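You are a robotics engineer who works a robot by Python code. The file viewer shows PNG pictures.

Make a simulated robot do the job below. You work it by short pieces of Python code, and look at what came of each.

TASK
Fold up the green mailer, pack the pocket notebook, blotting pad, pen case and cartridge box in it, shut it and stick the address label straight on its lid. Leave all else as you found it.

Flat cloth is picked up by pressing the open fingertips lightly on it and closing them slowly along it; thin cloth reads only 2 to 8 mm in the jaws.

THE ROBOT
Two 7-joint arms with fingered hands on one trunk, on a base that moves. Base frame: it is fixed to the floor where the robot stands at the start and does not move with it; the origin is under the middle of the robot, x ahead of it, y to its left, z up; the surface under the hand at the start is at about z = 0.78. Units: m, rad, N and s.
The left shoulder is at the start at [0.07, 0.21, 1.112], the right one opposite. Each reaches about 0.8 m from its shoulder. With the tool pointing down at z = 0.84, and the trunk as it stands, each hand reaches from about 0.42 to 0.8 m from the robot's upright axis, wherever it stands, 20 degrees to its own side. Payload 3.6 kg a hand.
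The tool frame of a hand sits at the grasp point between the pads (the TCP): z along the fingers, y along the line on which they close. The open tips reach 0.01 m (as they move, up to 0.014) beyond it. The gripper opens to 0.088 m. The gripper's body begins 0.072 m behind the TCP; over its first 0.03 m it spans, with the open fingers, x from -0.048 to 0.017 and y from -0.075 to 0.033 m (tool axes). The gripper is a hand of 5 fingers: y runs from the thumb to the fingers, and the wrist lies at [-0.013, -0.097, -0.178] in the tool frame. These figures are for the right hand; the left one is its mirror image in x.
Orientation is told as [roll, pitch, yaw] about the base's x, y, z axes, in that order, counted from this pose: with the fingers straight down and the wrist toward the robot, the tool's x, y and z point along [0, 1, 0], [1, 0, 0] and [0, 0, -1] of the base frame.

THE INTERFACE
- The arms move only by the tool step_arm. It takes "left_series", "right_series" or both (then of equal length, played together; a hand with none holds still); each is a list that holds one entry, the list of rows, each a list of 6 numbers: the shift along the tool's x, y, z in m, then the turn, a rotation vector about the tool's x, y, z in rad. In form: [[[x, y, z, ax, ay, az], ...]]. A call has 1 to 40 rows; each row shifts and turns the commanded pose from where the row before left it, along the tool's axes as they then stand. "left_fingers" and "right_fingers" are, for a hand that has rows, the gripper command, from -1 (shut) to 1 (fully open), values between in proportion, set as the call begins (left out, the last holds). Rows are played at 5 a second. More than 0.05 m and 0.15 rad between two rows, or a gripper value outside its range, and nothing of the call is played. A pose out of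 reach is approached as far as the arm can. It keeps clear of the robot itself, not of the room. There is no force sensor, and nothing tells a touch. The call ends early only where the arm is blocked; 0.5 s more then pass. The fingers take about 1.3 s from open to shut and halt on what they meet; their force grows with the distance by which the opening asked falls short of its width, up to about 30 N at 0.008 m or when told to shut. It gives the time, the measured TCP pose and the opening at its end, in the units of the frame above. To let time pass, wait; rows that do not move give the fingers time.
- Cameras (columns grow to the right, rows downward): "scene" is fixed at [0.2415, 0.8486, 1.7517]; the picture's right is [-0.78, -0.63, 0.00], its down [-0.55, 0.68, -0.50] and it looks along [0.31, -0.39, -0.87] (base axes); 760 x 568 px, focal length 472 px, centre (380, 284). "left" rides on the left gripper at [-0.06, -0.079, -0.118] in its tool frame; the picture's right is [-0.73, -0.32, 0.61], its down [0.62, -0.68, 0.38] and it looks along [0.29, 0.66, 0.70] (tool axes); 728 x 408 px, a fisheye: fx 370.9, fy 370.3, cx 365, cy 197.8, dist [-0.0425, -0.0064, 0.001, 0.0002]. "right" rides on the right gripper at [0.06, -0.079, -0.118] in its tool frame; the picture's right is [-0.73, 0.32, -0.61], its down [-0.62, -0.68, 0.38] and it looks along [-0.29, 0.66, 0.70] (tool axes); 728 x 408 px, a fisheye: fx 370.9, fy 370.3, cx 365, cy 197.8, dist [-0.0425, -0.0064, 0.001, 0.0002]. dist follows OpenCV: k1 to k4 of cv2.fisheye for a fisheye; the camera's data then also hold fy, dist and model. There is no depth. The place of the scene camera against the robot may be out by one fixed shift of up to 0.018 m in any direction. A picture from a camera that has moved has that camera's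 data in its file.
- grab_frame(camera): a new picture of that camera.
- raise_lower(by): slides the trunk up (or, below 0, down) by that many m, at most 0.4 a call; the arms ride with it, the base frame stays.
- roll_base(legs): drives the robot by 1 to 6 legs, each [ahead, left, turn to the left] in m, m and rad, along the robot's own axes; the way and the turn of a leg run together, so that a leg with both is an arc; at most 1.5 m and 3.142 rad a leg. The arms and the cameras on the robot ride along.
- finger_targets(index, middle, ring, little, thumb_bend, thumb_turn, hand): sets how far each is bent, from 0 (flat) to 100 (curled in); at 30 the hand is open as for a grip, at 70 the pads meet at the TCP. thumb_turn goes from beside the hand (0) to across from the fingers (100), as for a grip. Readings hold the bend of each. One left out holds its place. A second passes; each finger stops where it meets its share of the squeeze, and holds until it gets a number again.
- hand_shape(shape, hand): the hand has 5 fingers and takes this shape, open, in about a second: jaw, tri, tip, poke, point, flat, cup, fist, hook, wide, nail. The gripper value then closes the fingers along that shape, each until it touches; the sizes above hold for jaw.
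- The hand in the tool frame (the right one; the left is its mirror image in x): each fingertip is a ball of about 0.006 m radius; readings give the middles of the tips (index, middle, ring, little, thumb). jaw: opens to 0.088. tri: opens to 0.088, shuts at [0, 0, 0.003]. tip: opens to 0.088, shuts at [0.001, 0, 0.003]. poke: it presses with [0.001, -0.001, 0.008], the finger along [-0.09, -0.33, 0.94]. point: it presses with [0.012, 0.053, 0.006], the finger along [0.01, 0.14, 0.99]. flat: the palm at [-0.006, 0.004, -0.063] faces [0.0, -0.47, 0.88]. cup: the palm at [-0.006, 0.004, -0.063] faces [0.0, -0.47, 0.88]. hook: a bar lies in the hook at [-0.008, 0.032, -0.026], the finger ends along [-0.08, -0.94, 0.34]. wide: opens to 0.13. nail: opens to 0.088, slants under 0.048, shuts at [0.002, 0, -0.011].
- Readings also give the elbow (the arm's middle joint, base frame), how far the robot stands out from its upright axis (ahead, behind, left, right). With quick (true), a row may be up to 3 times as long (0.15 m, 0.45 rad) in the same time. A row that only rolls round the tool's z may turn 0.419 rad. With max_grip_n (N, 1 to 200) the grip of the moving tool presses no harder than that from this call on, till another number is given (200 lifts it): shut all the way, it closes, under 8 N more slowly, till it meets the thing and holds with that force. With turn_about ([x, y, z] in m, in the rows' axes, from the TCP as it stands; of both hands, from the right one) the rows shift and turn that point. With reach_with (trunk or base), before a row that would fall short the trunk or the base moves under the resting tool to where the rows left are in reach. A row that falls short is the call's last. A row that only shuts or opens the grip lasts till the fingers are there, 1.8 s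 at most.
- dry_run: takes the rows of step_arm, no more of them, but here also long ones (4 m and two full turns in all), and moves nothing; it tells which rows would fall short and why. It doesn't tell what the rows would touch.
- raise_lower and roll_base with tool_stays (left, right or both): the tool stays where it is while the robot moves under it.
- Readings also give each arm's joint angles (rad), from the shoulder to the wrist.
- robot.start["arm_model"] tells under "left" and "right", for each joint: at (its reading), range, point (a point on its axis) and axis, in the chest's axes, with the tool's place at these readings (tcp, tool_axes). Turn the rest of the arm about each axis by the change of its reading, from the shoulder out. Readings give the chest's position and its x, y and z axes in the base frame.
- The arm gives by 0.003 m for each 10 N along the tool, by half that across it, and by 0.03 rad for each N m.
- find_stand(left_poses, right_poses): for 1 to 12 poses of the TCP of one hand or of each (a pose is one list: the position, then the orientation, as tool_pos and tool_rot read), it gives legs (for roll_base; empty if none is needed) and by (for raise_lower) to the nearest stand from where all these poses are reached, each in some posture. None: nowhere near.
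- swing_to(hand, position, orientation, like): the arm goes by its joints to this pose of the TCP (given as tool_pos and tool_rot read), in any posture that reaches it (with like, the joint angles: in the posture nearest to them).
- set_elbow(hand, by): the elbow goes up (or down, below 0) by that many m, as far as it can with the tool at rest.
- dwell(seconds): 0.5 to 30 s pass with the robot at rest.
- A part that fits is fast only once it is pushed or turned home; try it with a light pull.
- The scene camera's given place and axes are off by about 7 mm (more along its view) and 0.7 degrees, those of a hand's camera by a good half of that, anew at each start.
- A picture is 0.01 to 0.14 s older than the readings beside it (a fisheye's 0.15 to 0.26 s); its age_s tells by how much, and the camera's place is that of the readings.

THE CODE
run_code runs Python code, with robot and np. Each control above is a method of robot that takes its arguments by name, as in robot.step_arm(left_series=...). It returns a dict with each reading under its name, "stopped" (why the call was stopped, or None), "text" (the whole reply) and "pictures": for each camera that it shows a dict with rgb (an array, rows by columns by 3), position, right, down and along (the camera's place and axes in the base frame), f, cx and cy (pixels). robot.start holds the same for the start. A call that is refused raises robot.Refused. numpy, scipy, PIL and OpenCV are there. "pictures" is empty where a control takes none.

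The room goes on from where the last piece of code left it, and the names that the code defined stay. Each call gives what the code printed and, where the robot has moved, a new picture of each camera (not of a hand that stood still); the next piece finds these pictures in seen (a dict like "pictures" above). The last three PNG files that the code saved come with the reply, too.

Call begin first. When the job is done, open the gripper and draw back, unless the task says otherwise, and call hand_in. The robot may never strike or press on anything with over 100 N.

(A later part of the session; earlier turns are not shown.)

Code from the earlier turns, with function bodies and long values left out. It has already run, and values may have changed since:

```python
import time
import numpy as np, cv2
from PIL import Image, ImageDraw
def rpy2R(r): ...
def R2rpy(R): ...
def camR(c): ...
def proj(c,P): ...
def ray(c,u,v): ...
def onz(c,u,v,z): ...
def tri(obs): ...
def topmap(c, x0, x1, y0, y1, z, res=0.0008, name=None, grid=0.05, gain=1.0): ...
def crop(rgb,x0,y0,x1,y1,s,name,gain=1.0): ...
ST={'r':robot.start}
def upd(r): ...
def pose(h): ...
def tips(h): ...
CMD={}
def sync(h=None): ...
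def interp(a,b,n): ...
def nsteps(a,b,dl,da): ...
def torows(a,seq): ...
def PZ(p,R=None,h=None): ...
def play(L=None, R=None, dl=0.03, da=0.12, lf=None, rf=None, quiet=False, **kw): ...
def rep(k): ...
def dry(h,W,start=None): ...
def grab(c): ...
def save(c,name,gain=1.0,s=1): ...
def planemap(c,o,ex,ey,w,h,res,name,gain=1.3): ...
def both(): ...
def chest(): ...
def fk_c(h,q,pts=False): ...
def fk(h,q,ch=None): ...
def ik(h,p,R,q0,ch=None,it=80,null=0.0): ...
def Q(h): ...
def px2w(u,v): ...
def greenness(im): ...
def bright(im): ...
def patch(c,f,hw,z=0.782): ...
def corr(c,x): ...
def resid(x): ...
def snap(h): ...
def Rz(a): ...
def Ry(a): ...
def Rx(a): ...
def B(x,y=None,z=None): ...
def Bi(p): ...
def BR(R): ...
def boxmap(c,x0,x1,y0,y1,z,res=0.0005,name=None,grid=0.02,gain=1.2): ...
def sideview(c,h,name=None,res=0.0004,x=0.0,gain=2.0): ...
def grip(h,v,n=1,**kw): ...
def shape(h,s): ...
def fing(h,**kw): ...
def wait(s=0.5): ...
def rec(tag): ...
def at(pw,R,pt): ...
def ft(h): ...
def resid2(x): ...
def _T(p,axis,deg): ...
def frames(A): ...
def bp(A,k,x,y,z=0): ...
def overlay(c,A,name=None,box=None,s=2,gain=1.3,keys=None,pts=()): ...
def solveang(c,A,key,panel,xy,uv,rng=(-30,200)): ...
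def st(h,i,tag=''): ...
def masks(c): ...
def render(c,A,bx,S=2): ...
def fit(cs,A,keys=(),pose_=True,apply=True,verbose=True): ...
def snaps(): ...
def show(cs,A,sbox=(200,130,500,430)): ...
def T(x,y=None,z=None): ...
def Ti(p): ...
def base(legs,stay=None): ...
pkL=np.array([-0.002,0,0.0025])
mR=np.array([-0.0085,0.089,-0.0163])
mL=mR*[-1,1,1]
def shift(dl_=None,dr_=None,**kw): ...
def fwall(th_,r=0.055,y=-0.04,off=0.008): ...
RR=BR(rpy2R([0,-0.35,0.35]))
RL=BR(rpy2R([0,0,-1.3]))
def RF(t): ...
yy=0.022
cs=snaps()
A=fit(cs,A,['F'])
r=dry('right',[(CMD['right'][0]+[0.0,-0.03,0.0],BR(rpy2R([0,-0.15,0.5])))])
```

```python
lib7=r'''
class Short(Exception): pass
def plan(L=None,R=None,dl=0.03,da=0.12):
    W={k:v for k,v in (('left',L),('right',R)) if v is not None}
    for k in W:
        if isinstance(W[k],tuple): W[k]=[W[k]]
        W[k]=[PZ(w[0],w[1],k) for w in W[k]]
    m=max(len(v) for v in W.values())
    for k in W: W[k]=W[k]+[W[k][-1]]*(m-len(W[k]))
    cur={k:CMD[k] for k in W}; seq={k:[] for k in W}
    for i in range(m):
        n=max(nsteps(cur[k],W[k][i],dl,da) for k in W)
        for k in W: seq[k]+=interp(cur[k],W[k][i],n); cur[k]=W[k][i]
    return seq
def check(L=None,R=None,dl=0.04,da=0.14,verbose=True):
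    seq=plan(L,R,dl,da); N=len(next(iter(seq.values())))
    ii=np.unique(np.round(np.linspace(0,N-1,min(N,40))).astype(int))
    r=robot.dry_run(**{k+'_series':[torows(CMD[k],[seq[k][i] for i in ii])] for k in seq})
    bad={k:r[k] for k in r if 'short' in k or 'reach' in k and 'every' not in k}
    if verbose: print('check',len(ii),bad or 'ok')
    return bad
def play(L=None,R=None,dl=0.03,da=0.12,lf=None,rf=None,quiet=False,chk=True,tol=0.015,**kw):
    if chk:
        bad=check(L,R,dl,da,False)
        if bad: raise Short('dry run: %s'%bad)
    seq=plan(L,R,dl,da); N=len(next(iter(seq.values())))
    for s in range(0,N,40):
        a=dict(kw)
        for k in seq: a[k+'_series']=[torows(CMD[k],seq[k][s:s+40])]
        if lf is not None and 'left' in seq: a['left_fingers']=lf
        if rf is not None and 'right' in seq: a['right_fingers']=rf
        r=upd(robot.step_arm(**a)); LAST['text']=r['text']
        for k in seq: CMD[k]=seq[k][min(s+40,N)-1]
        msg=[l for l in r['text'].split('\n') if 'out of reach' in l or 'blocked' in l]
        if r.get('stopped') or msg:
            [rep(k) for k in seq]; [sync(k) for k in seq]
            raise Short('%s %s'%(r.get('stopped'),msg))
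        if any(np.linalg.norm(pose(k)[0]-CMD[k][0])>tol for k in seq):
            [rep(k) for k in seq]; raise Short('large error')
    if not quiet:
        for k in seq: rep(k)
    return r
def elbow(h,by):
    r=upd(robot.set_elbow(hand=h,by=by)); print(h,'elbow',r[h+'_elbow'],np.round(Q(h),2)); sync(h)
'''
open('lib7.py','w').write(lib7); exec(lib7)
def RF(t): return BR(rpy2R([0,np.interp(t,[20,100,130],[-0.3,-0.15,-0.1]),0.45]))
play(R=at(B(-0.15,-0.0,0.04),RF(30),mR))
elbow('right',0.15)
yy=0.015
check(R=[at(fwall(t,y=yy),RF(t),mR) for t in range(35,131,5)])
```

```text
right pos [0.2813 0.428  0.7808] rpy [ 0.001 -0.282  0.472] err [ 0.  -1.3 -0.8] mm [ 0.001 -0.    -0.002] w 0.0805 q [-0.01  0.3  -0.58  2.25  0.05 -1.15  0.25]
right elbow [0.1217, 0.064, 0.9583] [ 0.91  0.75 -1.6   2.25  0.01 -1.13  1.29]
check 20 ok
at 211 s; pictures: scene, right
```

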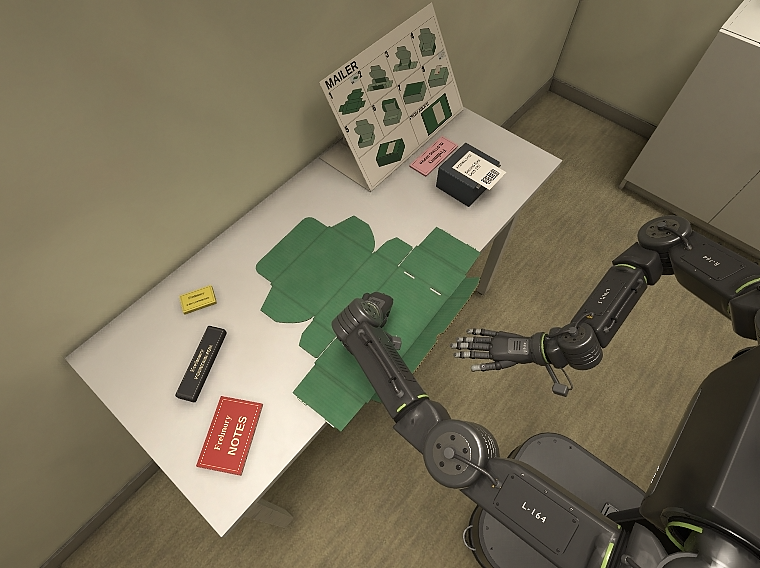

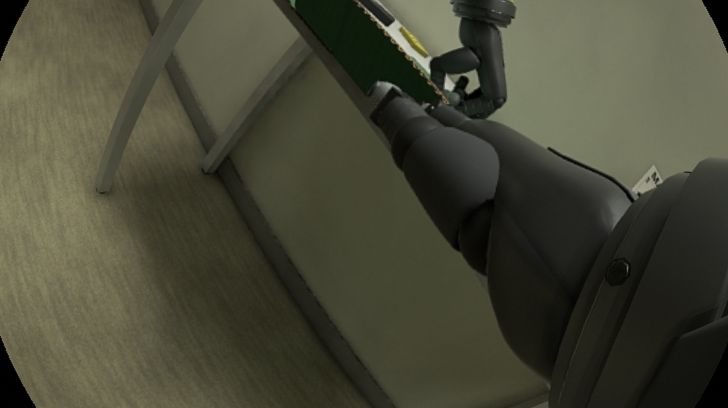

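```python
play(R=[at(fwall(t,y=yy),RF(t),mR) for t in range(35,121,5)],dl=0.01); st('right',1); st('left',0)
cs=snaps(); A['F']=118; A=fit(cs,A,['F']); overlay(cs[1],A,'b.png',None,1.7)
play(R=[at(fwall(t,y=yy),RF(t),mR) for t in range(110,59,-10)],dl=0.012)
wait(1)
cs=snaps(); A['F']=82; A=fit(cs,A,['F']); overlay(cs[0],A,'a.png',(220,150,520,450),3.2); overlay(cs[1],A,'c.png',None,1.7)
```

```text
right pos [0.3751 0.4446 0.8076] rpy [-0.002 -0.127  0.482] err [-0.1  0.4  0.5] mm [ 0.003 -0.01   0.007] w 0.0805 q [ 1.14  0.59 -1.52  1.91  0.52 -1.04  1.04]
 right err [-0.1  0.4  0.5] tip [-51.9  15.8  52.6] ft [ -8.4  88.4 -15.9]
 left err [0.2 1.2 5.4] tip [10.5 30.1  6.4] ft [-2.   1.1  3.5]
box [0.5094 0.4628 0.0318] {'F': 121.8}
right pos [0.3246 0.444  0.7906] rpy [-0.002 -0.221  0.487] err [-1.1  0.6  0.7] mm [-0.004  0.003  0.005] w 0.0805 q [ 1.02  0.66 -1.55  2.1   0.24 -1.08  1.19]
box [0.5087 0.4635 0.0281] {'F': 78.2}
at 219 s; pictures: scene, right, b.png, a.png, c.png
```

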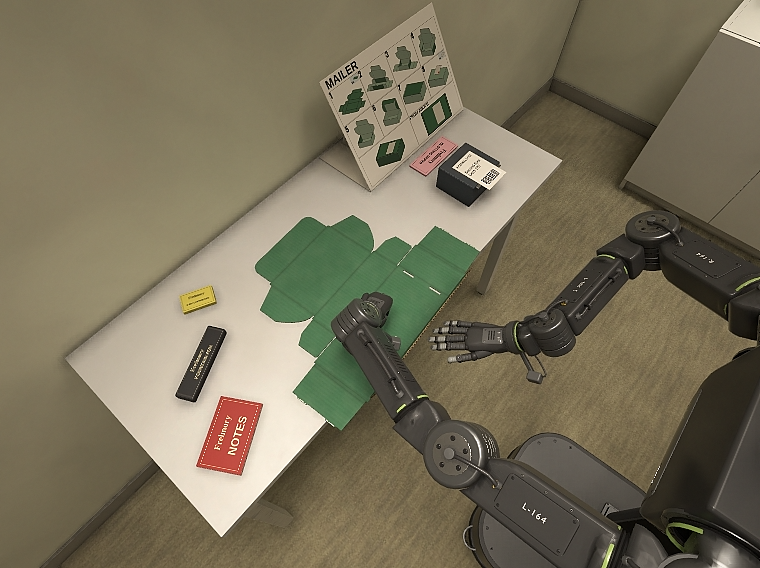

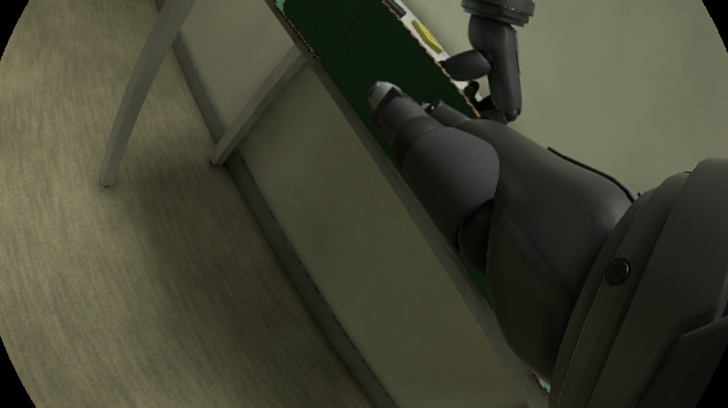

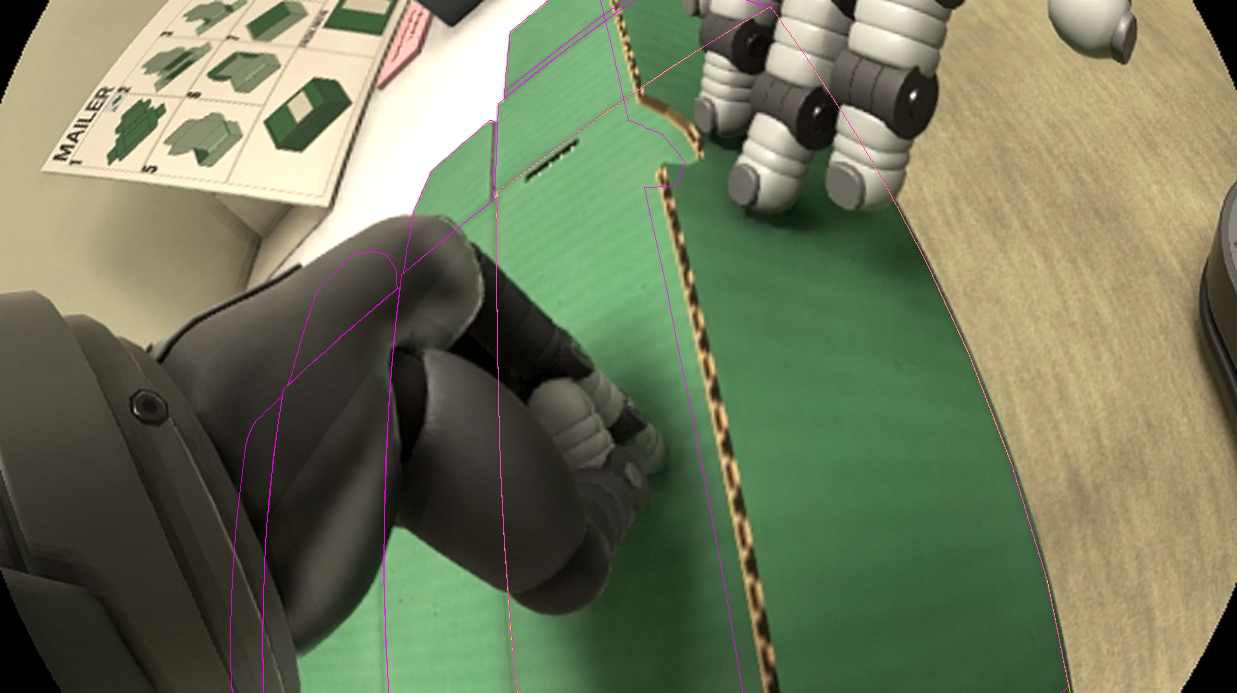

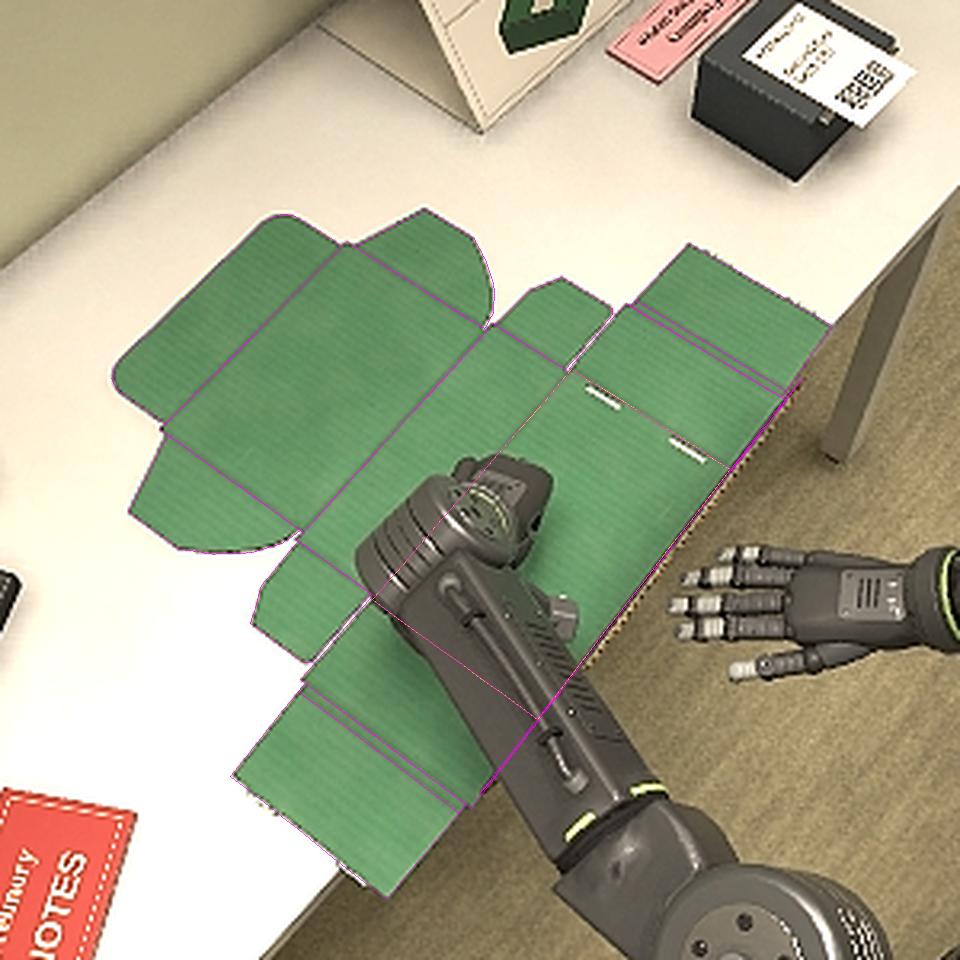

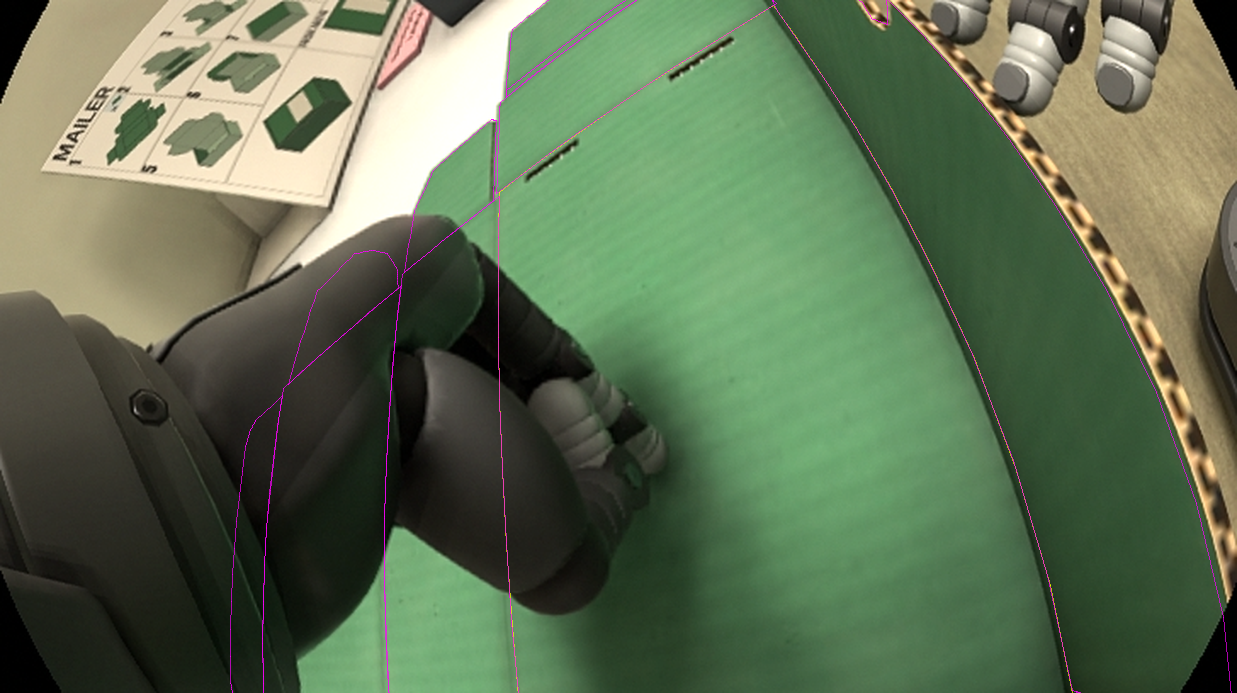

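```python
play(R=[at(fwall(t,y=yy),RF(t),mR) for t in list(range(70,131,5))],dl=0.01); st('right',1); st('left',0)
wait(5)
cs=snaps(); A['F']=128; A=fit(cs,A,['F']); overlay(cs[1],A,'b.png',None,1.7)
play(R=[at(fwall(t,y=yy),RF(t),mR) for t in range(120,59,-10)],dl=0.012)
wait(1)
cs=snaps(); A['F']=88; A=fit(cs,A,['F']); overlay(cs[1],A,'c.png',None,1.7)
wait(10)
cs=snaps(); A=fit(cs,A,['F']);overlay(cs[1],A,'a.png',None,1.7)
```

```text
right pos [0.3834 0.4446 0.8044] rpy [-0.003 -0.11   0.484] err [-1.7 -0.2  0.2] mm [ 0.002 -0.01   0.006] w 0.0805 q [ 1.17  0.58 -1.53  1.87  0.56 -1.02  1.02]
 right err [-1.7 -0.2  0.2] tip [-46.4  15.5  44.9] ft [ -7.3  86.8 -13. ]
 left err [0.2 1.3 5.4] tip [ 9.1 29.2  6.4] ft [-2.   1.1  3.5]
box [0.509  0.4624 0.0317] {'F': 129.1}
right pos [0.3231 0.4426 0.7917] rpy [ 0.002 -0.221  0.481] err [-2.2 -0.4  1.8] mm [-0.     0.004 -0.   ] w 0.0805 q [ 1.02  0.67 -1.56  2.11  0.24 -1.08  1.21]
box [0.5098 0.4631 0.0317] {'F': 98.1}
box [0.5098 0.4616 0.0317] {'F': 98.9}
at 240 s; pictures: scene, b.png, c.png, a.png
```

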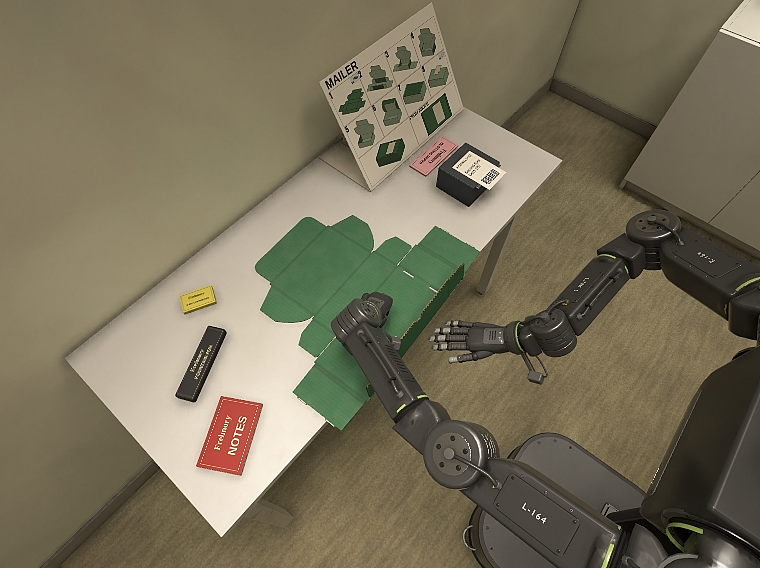

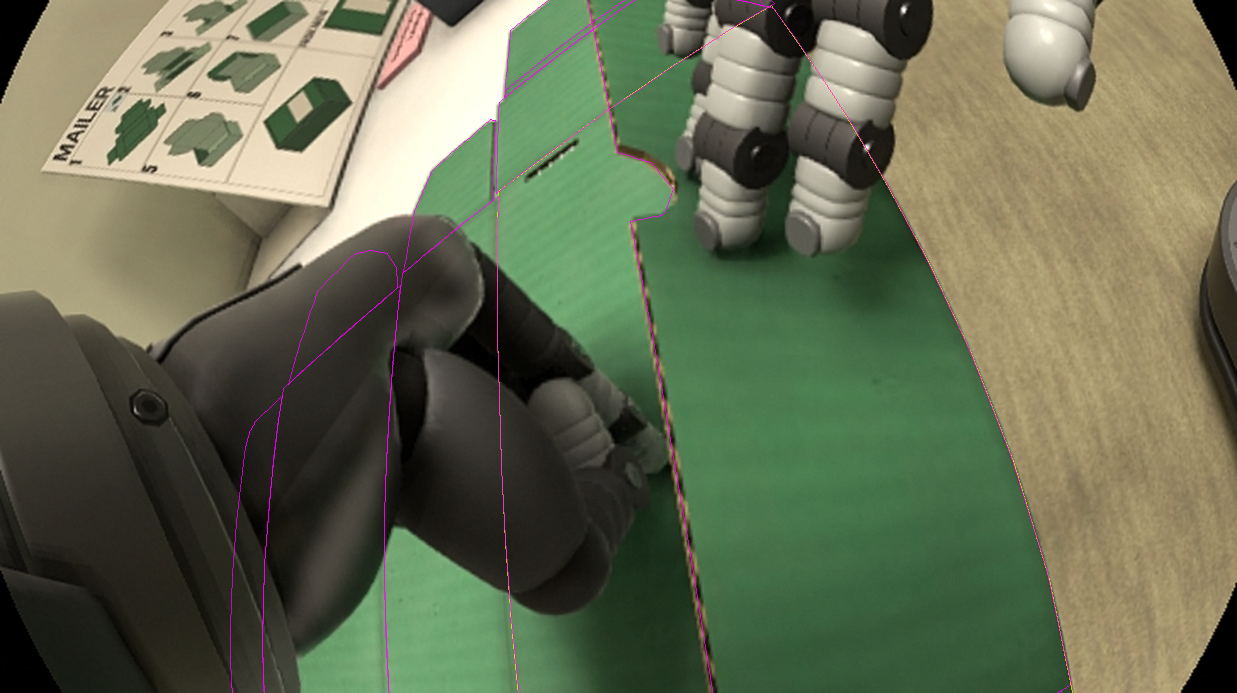

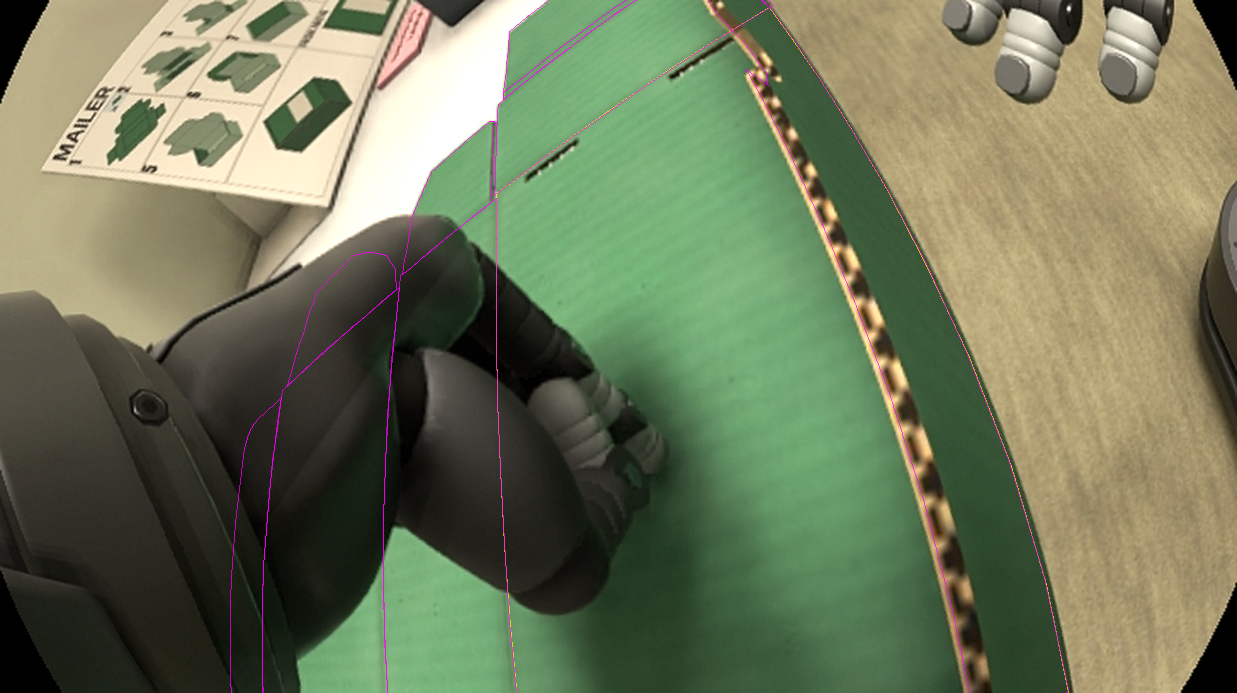

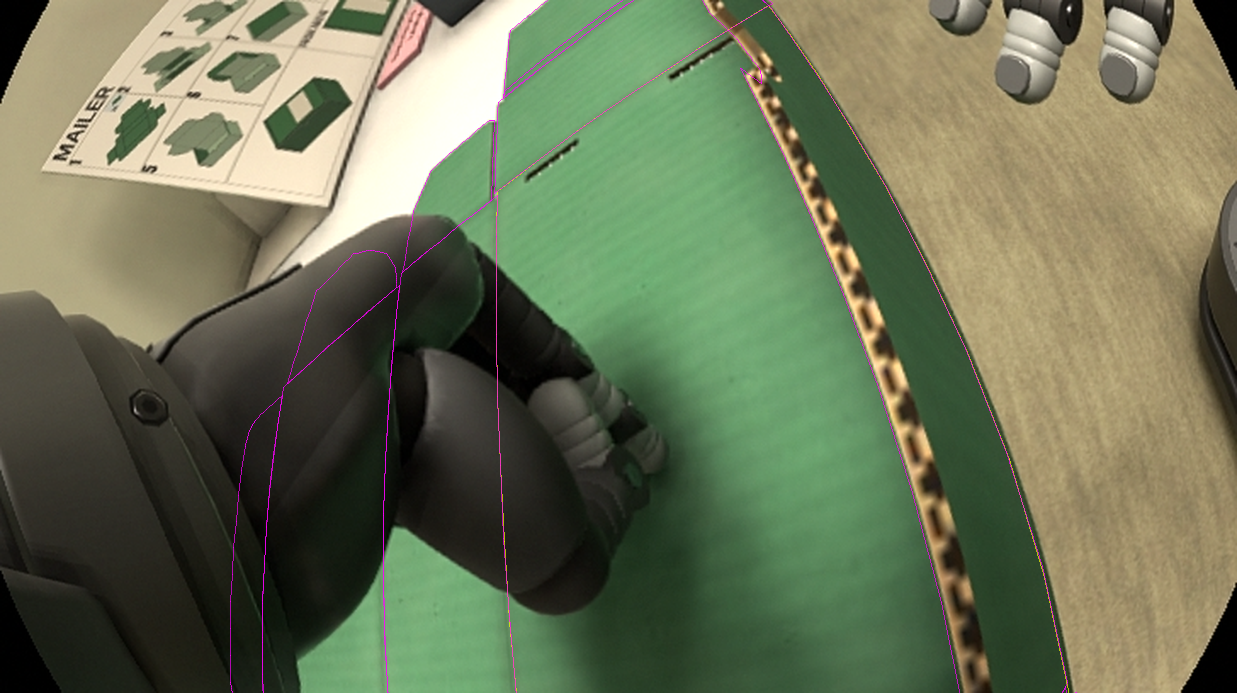

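```python
def bestik(h,pz,ch,seeds=((1.3,0.5,-1.5,1.5,1.0,-0.9,0.5),(1.2,0.9,-1.0,2.0,1.2,-0.9,0.5),(1.3,0.4,-1.3,1.0,1.8,-0.9,-0.8))):
    best=None
    for s in seeds:
        q,e,m=ik(h,pz[0],pz[1],s,ch,it=60,null=0.08)
        sc=m if e<0.002 else -e*10
        if best is None or sc>best[0]: best=(sc,q)
        if sc>0.3: break
    return best
def stands(poses,xs,ys,zs,yaws=(0,)):
    out=[]
    for x in xs:
        for y in ys:
            for z in zs:
              for yw in yaws:
                ch=(np.array([x,y,z]),Rz(yw)); sc=[bestik(h,p,ch)[0] for h,p in poses]
                out.append((min(sc),x,y,z,yw,np.round(sc,2)))
    out.sort(key=lambda t:-t[0])
    for o in out[:8]: print(o)
poses=[('right',(B(-0.064,0.03,0.055),BR(rpy2R([0,0,0.0])))),('right',(B(-0.064,0.03,0.165),BR(rpy2R([0,-0.15,0.0])))),
 ('right',at(B(0.04,0.03,0.006),BR(rpy2R([0,0.12,0.35])),mR)),
 ('left',at(B(0.18,0.13,0.008),BR(rpy2R([0,-0.3,-1.45])),mL)),('left',at(B(0.10,0.07,0.08),BR(rpy2R([0,-0.1,-1.55])),mL)),('left',at(B(0.06,0.07,0.07),BR(rpy2R([0,-0.1,-1.55])),mL))]
t=time.time(); stands(poses,(-0.06,0.0,0.05,0.1),(0.5,0.58,0.66),(1.05,1.12,1.2)); print(time.time()-t)
```

```text
(np.float64(-0.11974030028214568), 0.0, 0.66, 1.05, 0, array([ 0.09,  0.08,  0.34, -0.12,  0.3 ,  0.39]))
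(np.float64(-0.297245155957384), 0.0, 0.66, 1.12, 0, array([ 0.13,  0.06,  0.44, -0.3 ,  0.36,  0.45]))
(np.float64(-0.3188979685366794), 0.0, 0.58, 1.12, 0, array([ 0.11,  0.09,  0.32, -0.32,  0.32,  0.41]))
(np.float64(-0.7389231935383387), -0.06, 0.58, 1.05, 0, array([ 0.17,  0.17,  0.32, -0.74,  0.07,  0.23]))
(np.float64(-0.7406450812952747), 0.0, 0.58, 1.2, 0, array([ 0.07, -0.74,  0.43, -0.65,  0.36,  0.46]))
(np.float64(-0.7456092757832843), -0.06, 0.66, 1.05, 0, array([ 0.17,  0.15,  0.38, -0.75, -0.09,  0.27]))
(np.float64(-0.8069419039502918), 0.0, 0.66, 1.2, 0, array([ 0.22,  0.05,  0.58, -0.81,  0.4 ,  0.51]))
(np.float64(-0.9436601682016339), -0.06, 0.58, 1.12, 0, array([ 0.17,  0.16,  0.39, -0.94, -0.05,  0.28]))
16.234501361846924
at 240 s; pictures: none, as the robot has not moved
```

```python
t=time.time(); stands(poses,(-0.02,0.03,0.08),(0.65,0.72,0.8),(1.11,),(-0.25,-0.4,-0.55)); print(time.time()-t)
```

```text
(0.4033517751896438, -0.02, 0.8, 1.11, -0.55, array([0.43, 0.4 , 0.51, 0.61, 0.56, 0.64]))
(0.37192726948166865, 0.03, 0.8, 1.11, -0.55, array([0.4 , 0.37, 0.51, 0.8 , 0.64, 0.69]))
(0.3700054495327547, -0.02, 0.8, 1.11, -0.4, array([0.41, 0.37, 0.53, 0.46, 0.5 , 0.58]))
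(0.3384045866685408, 0.03, 0.8, 1.11, -0.4, array([0.38, 0.34, 0.53, 0.69, 0.58, 0.64]))
(0.3274377572744076, -0.02, 0.72, 1.11, -0.55, array([0.35, 0.33, 0.49, 0.55, 0.57, 0.66]))
(0.3184857375408219, -0.02, 0.65, 1.11, -0.55, array([0.32, 0.33, 0.45, 0.45, 0.56, 0.67]))
(0.2857928620814072, 0.03, 0.72, 1.11, -0.55, array([0.3 , 0.29, 0.47, 0.74, 0.66, 0.65]))
(0.2853388224535789, 0.08, 0.8, 1.11, -0.55, array([0.37, 0.29, 0.51, 0.99, 0.67, 0.61]))
6.496657848358154
at 240 s; pictures: none, as the robot has not moved
```

```python
def goto(x,y,hd,stay=None):
    bx,by,bh=ST['r']['robot x, y, heading']; d=Rz(-bh)@np.array([x-bx,y-by,0]); legs=[]
    if np.hypot(d[0],d[1])>0.004: legs.append([float(d[0]),float(d[1]),0.0])
    if abs(hd-bh)>0.01: legs.append([0.0,0.0,float(hd-bh)])
    if legs: return base(legs,stay)
def RB(x,y,z,rpy):
    bx,by,bh=ST['r']['robot x, y, heading']; return (np.array([bx,by,0])+Rz(bh)@np.array([x,y,z]),Rz(bh)@rpy2R(rpy))
def home(z=1.02,L=True,R=True,x=0.48):
    play(L=RB(x,0.24,z,[0,-0.3,-0.3]) if L else None,R=RB(x,-0.24,z,[0,-0.3,0.3]) if R else None,dl=0.04,da=0.14)
A['F']=98
shift([0,0,0.13],[-0.04,0,0.05],quiet=True)
shift([0,0,0.02],[0,-0.05,0.1],quiet=True)
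home()
goto(0.0,0.75,-0.45)
shape('right','jaw'); shape('left','flat')
cs=snaps(); A=fit(cs,A,['F']); show(cs,A,(220,150,520,450))
```

```text
left pos [0.343  0.7013 1.0182] rpy [ 0.001 -0.296 -0.299] err [ 1.3  0.6 -1.8] mm [ 0.002  0.004 -0.001] w 0.0 q [ 1.28  1.39 -1.08  2.32  1.08 -1.01  0.76]
right pos [0.3437 0.2195 1.0213] rpy [ 0.001 -0.295  0.306] err [ 1.  -1.2  1.3] mm [-0.001  0.005  0.004] w 0.0805 q [ 1.4   1.4  -1.2   2.32  1.09 -0.98  0.75]
 [-0.0057, 0.7478, -0.458]
box [0.509  0.4624 0.0317] {'F': 92.8}
at 251 s; pictures: scene, right, left, a.png, b.png, c.png
```

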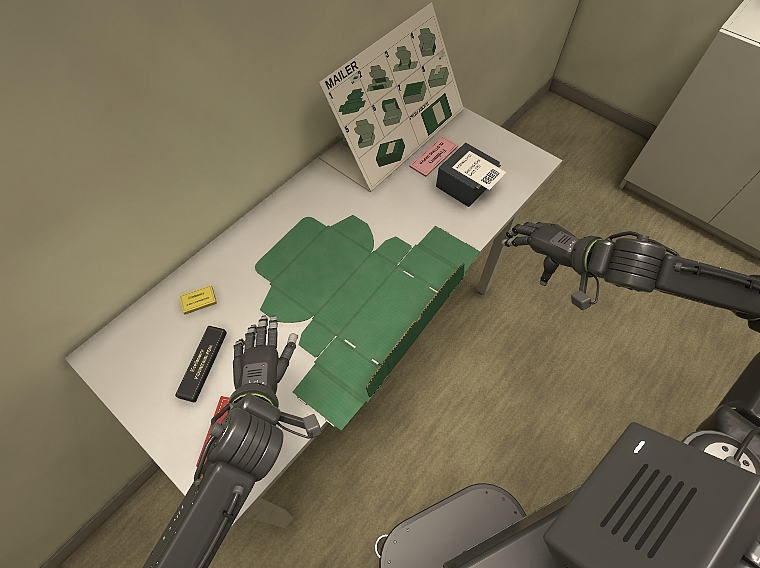

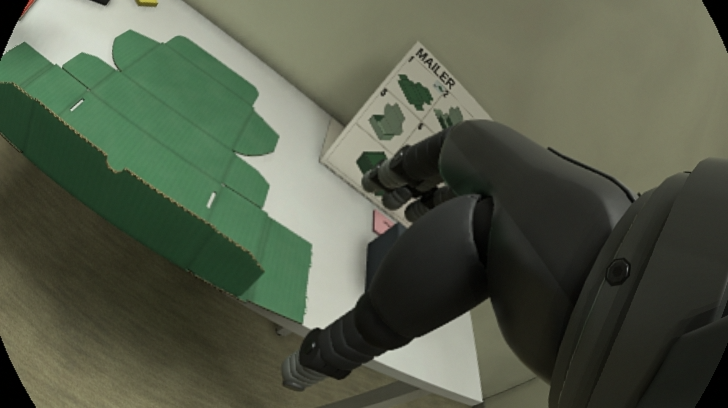

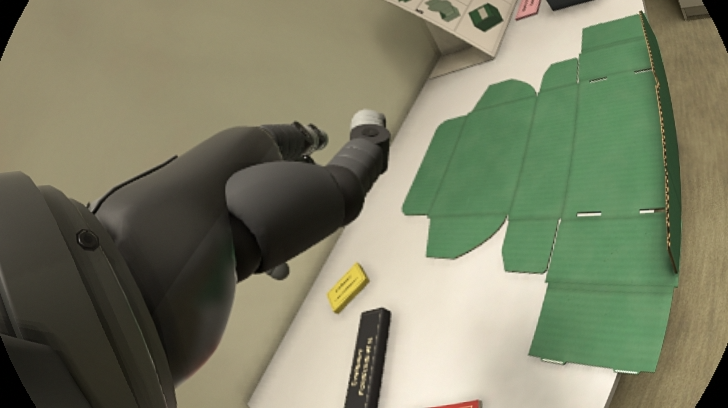

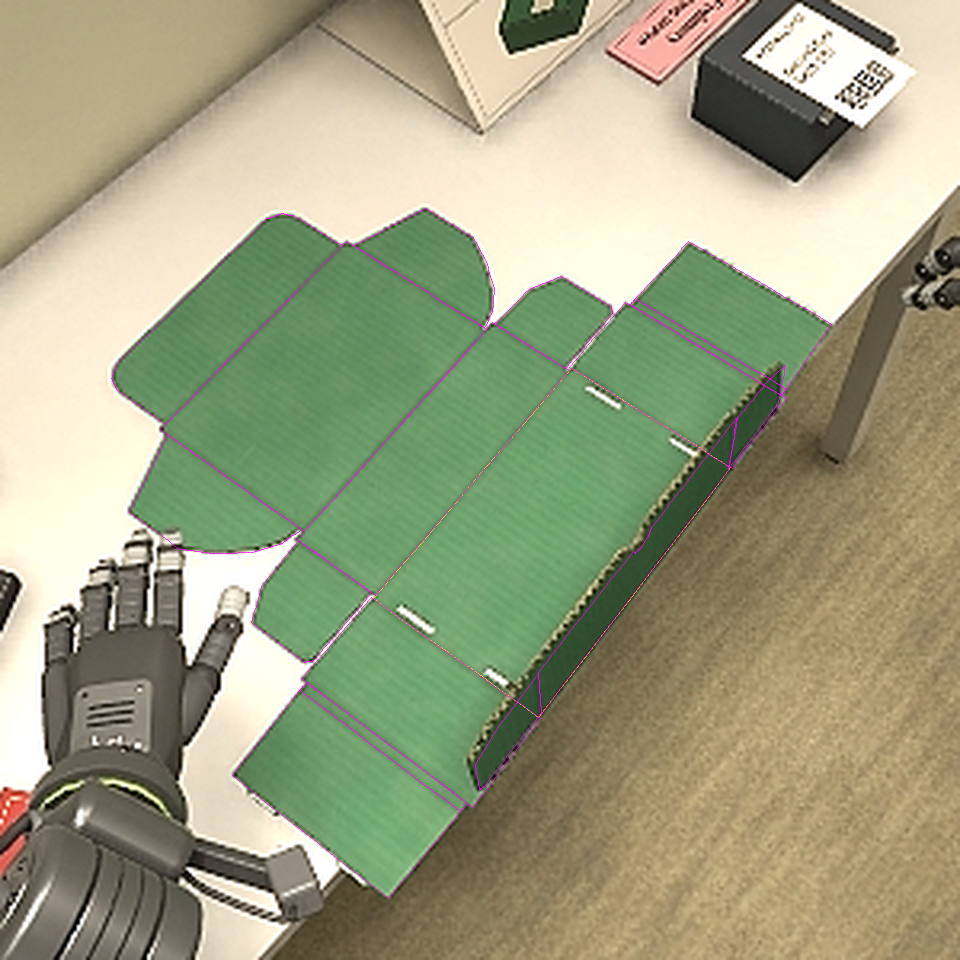

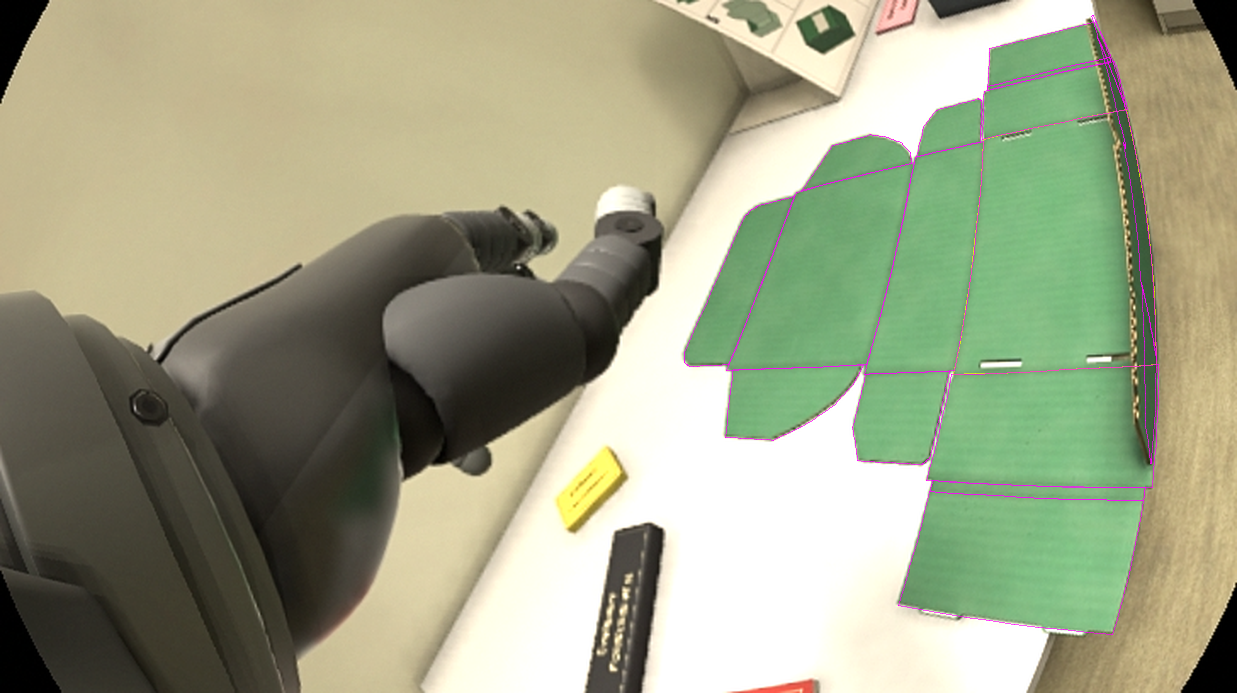

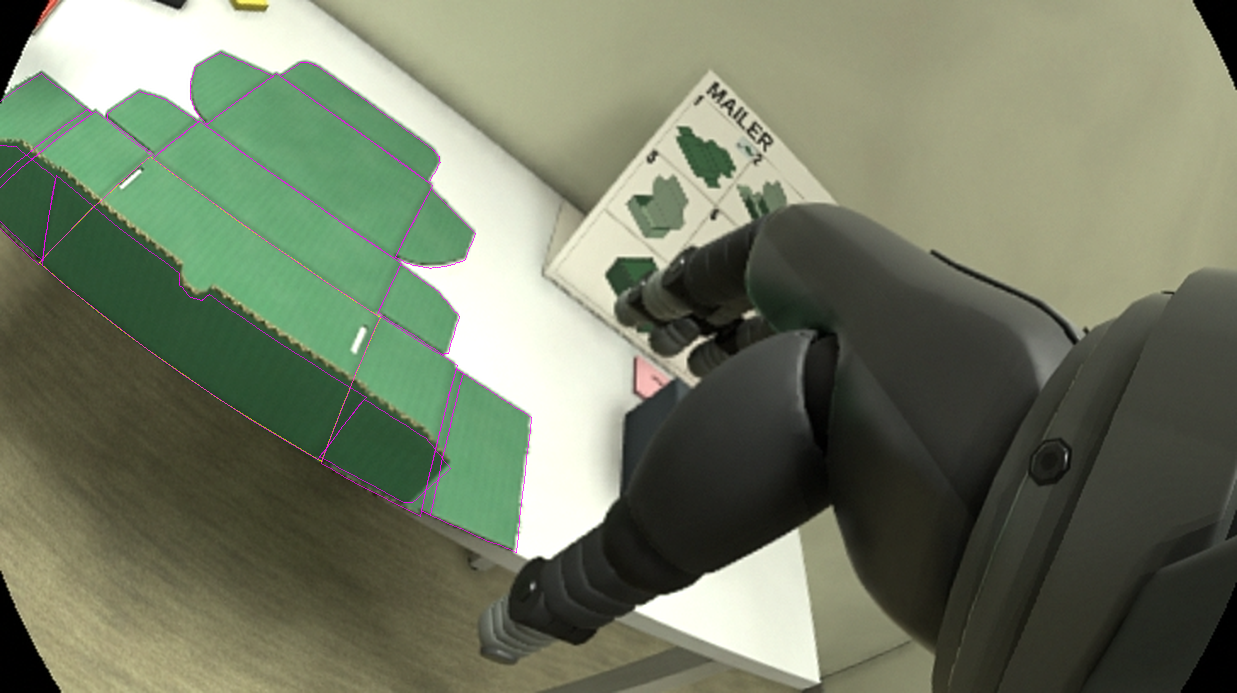

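```python
def masks(c):
    im=cv2.GaussianBlur(np.asarray(c['rgb']).astype(np.float32),(0,0),0.6); r,g,b=im[...,0],im[...,1],im[...,2]
    gr=(g-r)/(g+r+8); gb=(g-b)/(g+b+8)
    green=(gr>0.085)&(gb>0.06)&(g>28)
    non=(gr<0.045)&(g>95)
    non=cv2.morphologyEx(non.astype(np.uint8),cv2.MORPH_OPEN,np.ones((6,6) if c['hand']!='scene' else (3,3),np.uint8))>0
    return green,non
A['F']=98
Rg=BR(rpy2R([0,0.05,0.0]))
play(R=[(B(-0.065,0.035,0.12),Rg)],rf=0.0)
play(R=[(B(-0.065,0.035,0.052),Rg)],dl=0.015)
grip('right',-1,max_grip_n=15); wait(0.5); print(ft('right'),ST['r']['right_grip_width'])
play(R=[(B(-0.063,0.035,0.09),Rg),(B(-0.05,0.035,0.165),BR(rpy2R([0,0.0,0.0])))],dl=0.012)
RLu=BR(rpy2R([0,-0.3,-1.45]))
play(L=at(B(0.17,0.24,0.07),RLu,mL))
```

```text
right pos [0.4439 0.4978 0.9043] rpy [-0.002  0.051  0.028] err [1.  2.5 2.3] mm [-0.002  0.001 -0.004] w 0.0434 q [ 1.44  0.58 -1.49  1.92  1.   -1.23  0.92]
right pos [0.4436 0.4962 0.8347] rpy [-0.002  0.051  0.028] err [0.7 0.9 0.7] mm [-0.002  0.001 -0.004] w 0.0434 q [ 1.31  0.58 -1.57  1.87  0.85 -1.12  0.94]
[[ 0.0089  0.0025  0.0035]
 [-0.0087  0.002   0.0038]
 [-0.0225  0.0019  0.0014]
 [-0.0367  0.001  -0.0105]
 [ 0.0018 -0.0078  0.0021]] 0.0001
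right pos [0.459  0.497  0.9476] rpy [0.002 0.    0.029] err [1.1 1.2 0.6] mm [ 0.002  0.    -0.003] w 0.0001 q [ 1.52  0.58 -1.48  1.9   1.06 -1.22  0.91]
left pos [0.6518 0.7897 0.8102] rpy [ 0.002 -0.298 -1.415] err [1.1 4.1 0.1] mm [ 0.002 -0.002  0.004] w 0.0 q [ 0.9   1.08 -1.1   1.29  2.22 -0.83 -1.25]
at 265 s; pictures: scene, right, left
```

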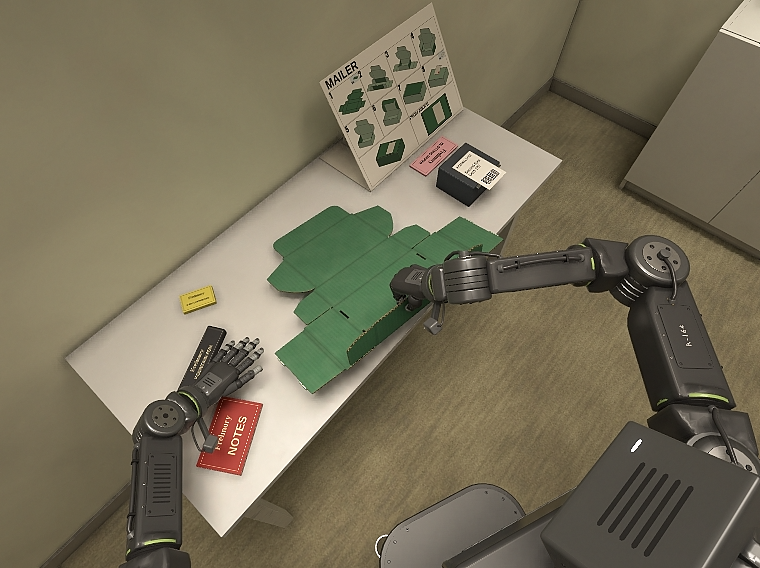

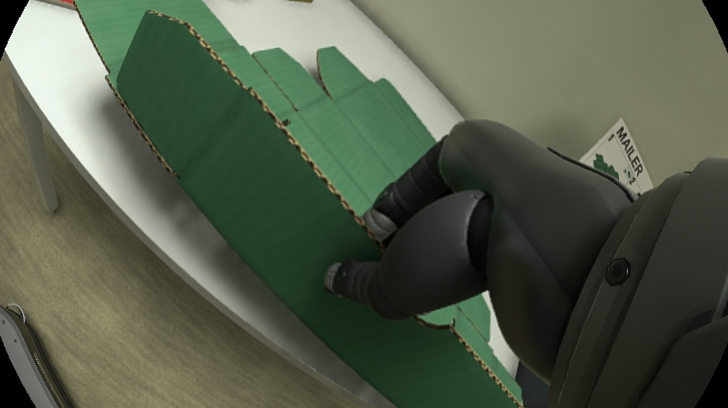

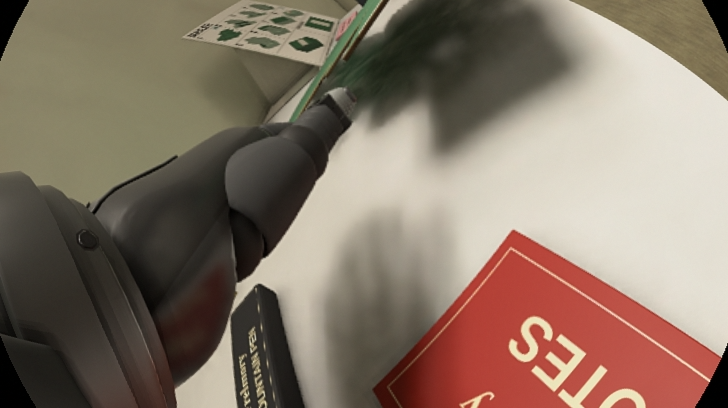

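```python
cs=snaps()
def gcrop(c,x0,y0,x1,y1,s,name,gain=1.3,step=10,pts=()):
    a=np.clip(np.asarray(c['rgb'])*gain,0,255).astype(np.uint8)
    I=Image.fromarray(a).crop((x0,y0,x1,y1)).resize((int((x1-x0)*s),int((y1-y0)*s)),Image.LANCZOS); d=ImageDraw.Draw(I,'RGBA')
    for u in range((x0//step+1)*step,x1,step):
        q=(u+0.5-x0)*s; d.line([(q,0),(q,I.height)],fill=(0,0,255,35)); d.text((q+1,0),str(u),fill=(255,0,0,255))
    for v in range((y0//step+1)*step,y1,step):
        q=(v+0.5-y0)*s; d.line([(0,q),(I.width,q)],fill=(0,0,255,35)); d.text((0,q),str(v),fill=(255,0,0,255))
    for p in pts:
        u=(proj(c,p)+0.5-np.array([x0,y0]))*s; d.ellipse([u[0]-4,u[1]-4,u[0]+4,u[1]+4],outline=(255,0,255,255))
    I.save(name)
gcrop(cs[0],250,200,400,400,5,'a.png'); gcrop(cs[2],200,20,420,150,5,'b.png')
```

```text
at 265 s; pictures: a.png, b.png
```

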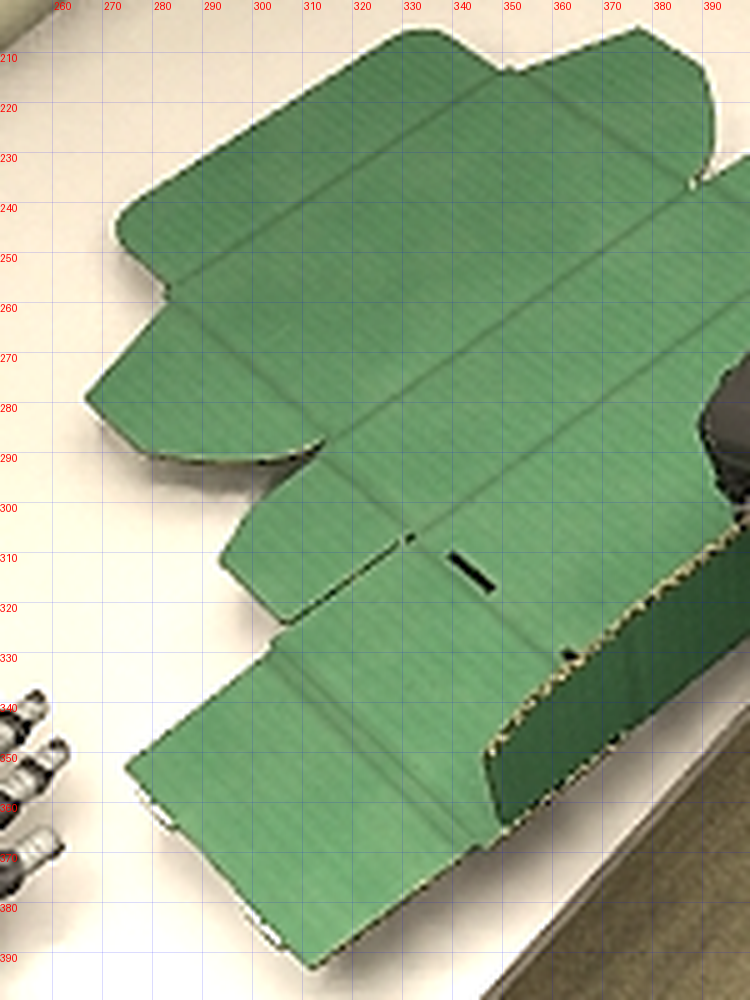

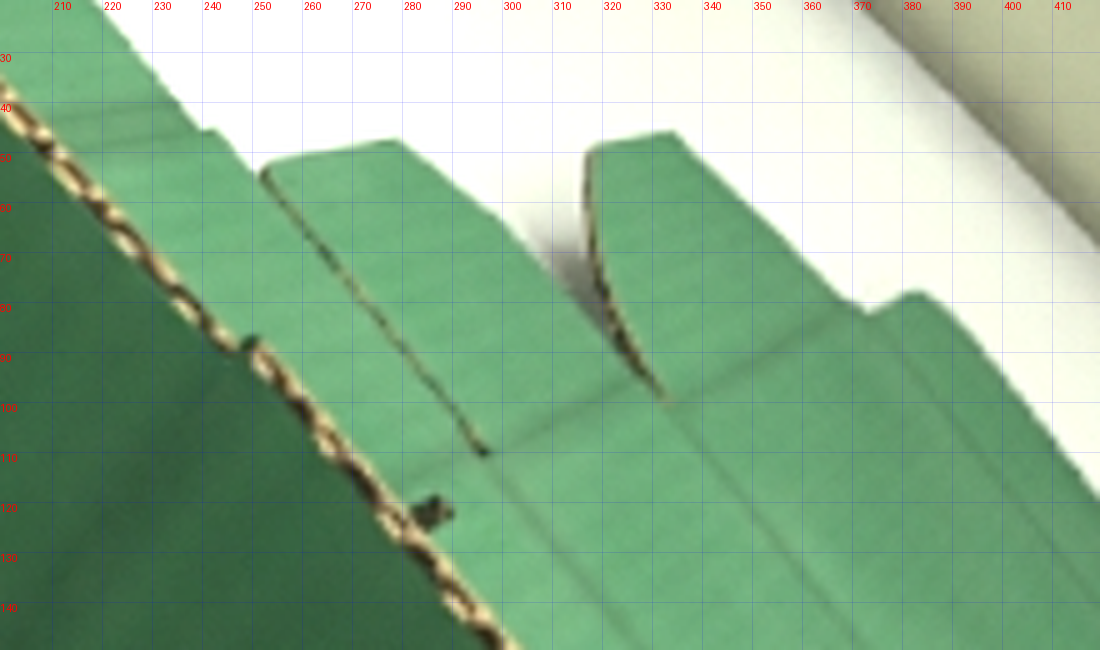

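```python
def tb(tag,*o):
    p,e=tri(o); print(tag,np.round(Bi(p)*1000,1),np.round(np.array(e)*1000,1)); return p
tb('wing far',(cs[0],267,279),(cs[2],334,46))
tb('wing near',(cs[0],279,290),(cs[2],318,49))
tb('ear',(cs[0],294,311.5),(cs[2],278.5,47.5))
tb('lid hinge',(cs[0],315,287.5),(cs[2],333,99))
tb('back hinge',(cs[0],331.5,307.5),(cs[2],296,110))
tb('tuck hinge',(cs[0],283.5,258),(cs[2],373,82.5))
print(Bi(tips('left'))*1000)
```

```text
wing far [277.  112.7  33.9] [1.3 1.3]
wing near [227.9 121.7  47.2] [1.7 1.7]
ear [155.7 147.1  67.3] [1.9 1.9]
lid hinge [163.3  72.4  57.3] [1.5 1.5]
back hinge [95.5 93.8 75.5] [0.7 0.7]
tuck hinge [293.2  42.2  21.9] [0.1 0.1]
[[152.5861 252.8583  67.2174]
 [171.7542 243.819   69.7971]
 [189.5931 254.2493  71.1021]
 [205.077  277.7869  75.8531]
 [123.2775 284.6629  80.6266]]
at 265 s; pictures: none, as the robot has not moved
```

```python
play(R=[(B(-0.05,0.035,0.165),BR(rpy2R([0,0.0,0.17])))],da=0.04)
cs=snaps(); gcrop(cs[0],220,200,370,400,5,'a.png'); gcrop(cs[2],200,20,420,150,5,'b.png')
```

```text
right pos [0.4594 0.4964 0.9498] rpy [ 0.004 -0.001  0.201] err [1.5 0.6 2.8] mm [ 0.004 -0.    -0.001] w 0.0001 q [ 1.51  0.6  -1.46  1.87  1.16 -1.14  0.68]
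at 266 s; pictures: scene, right, a.png, b.png
```

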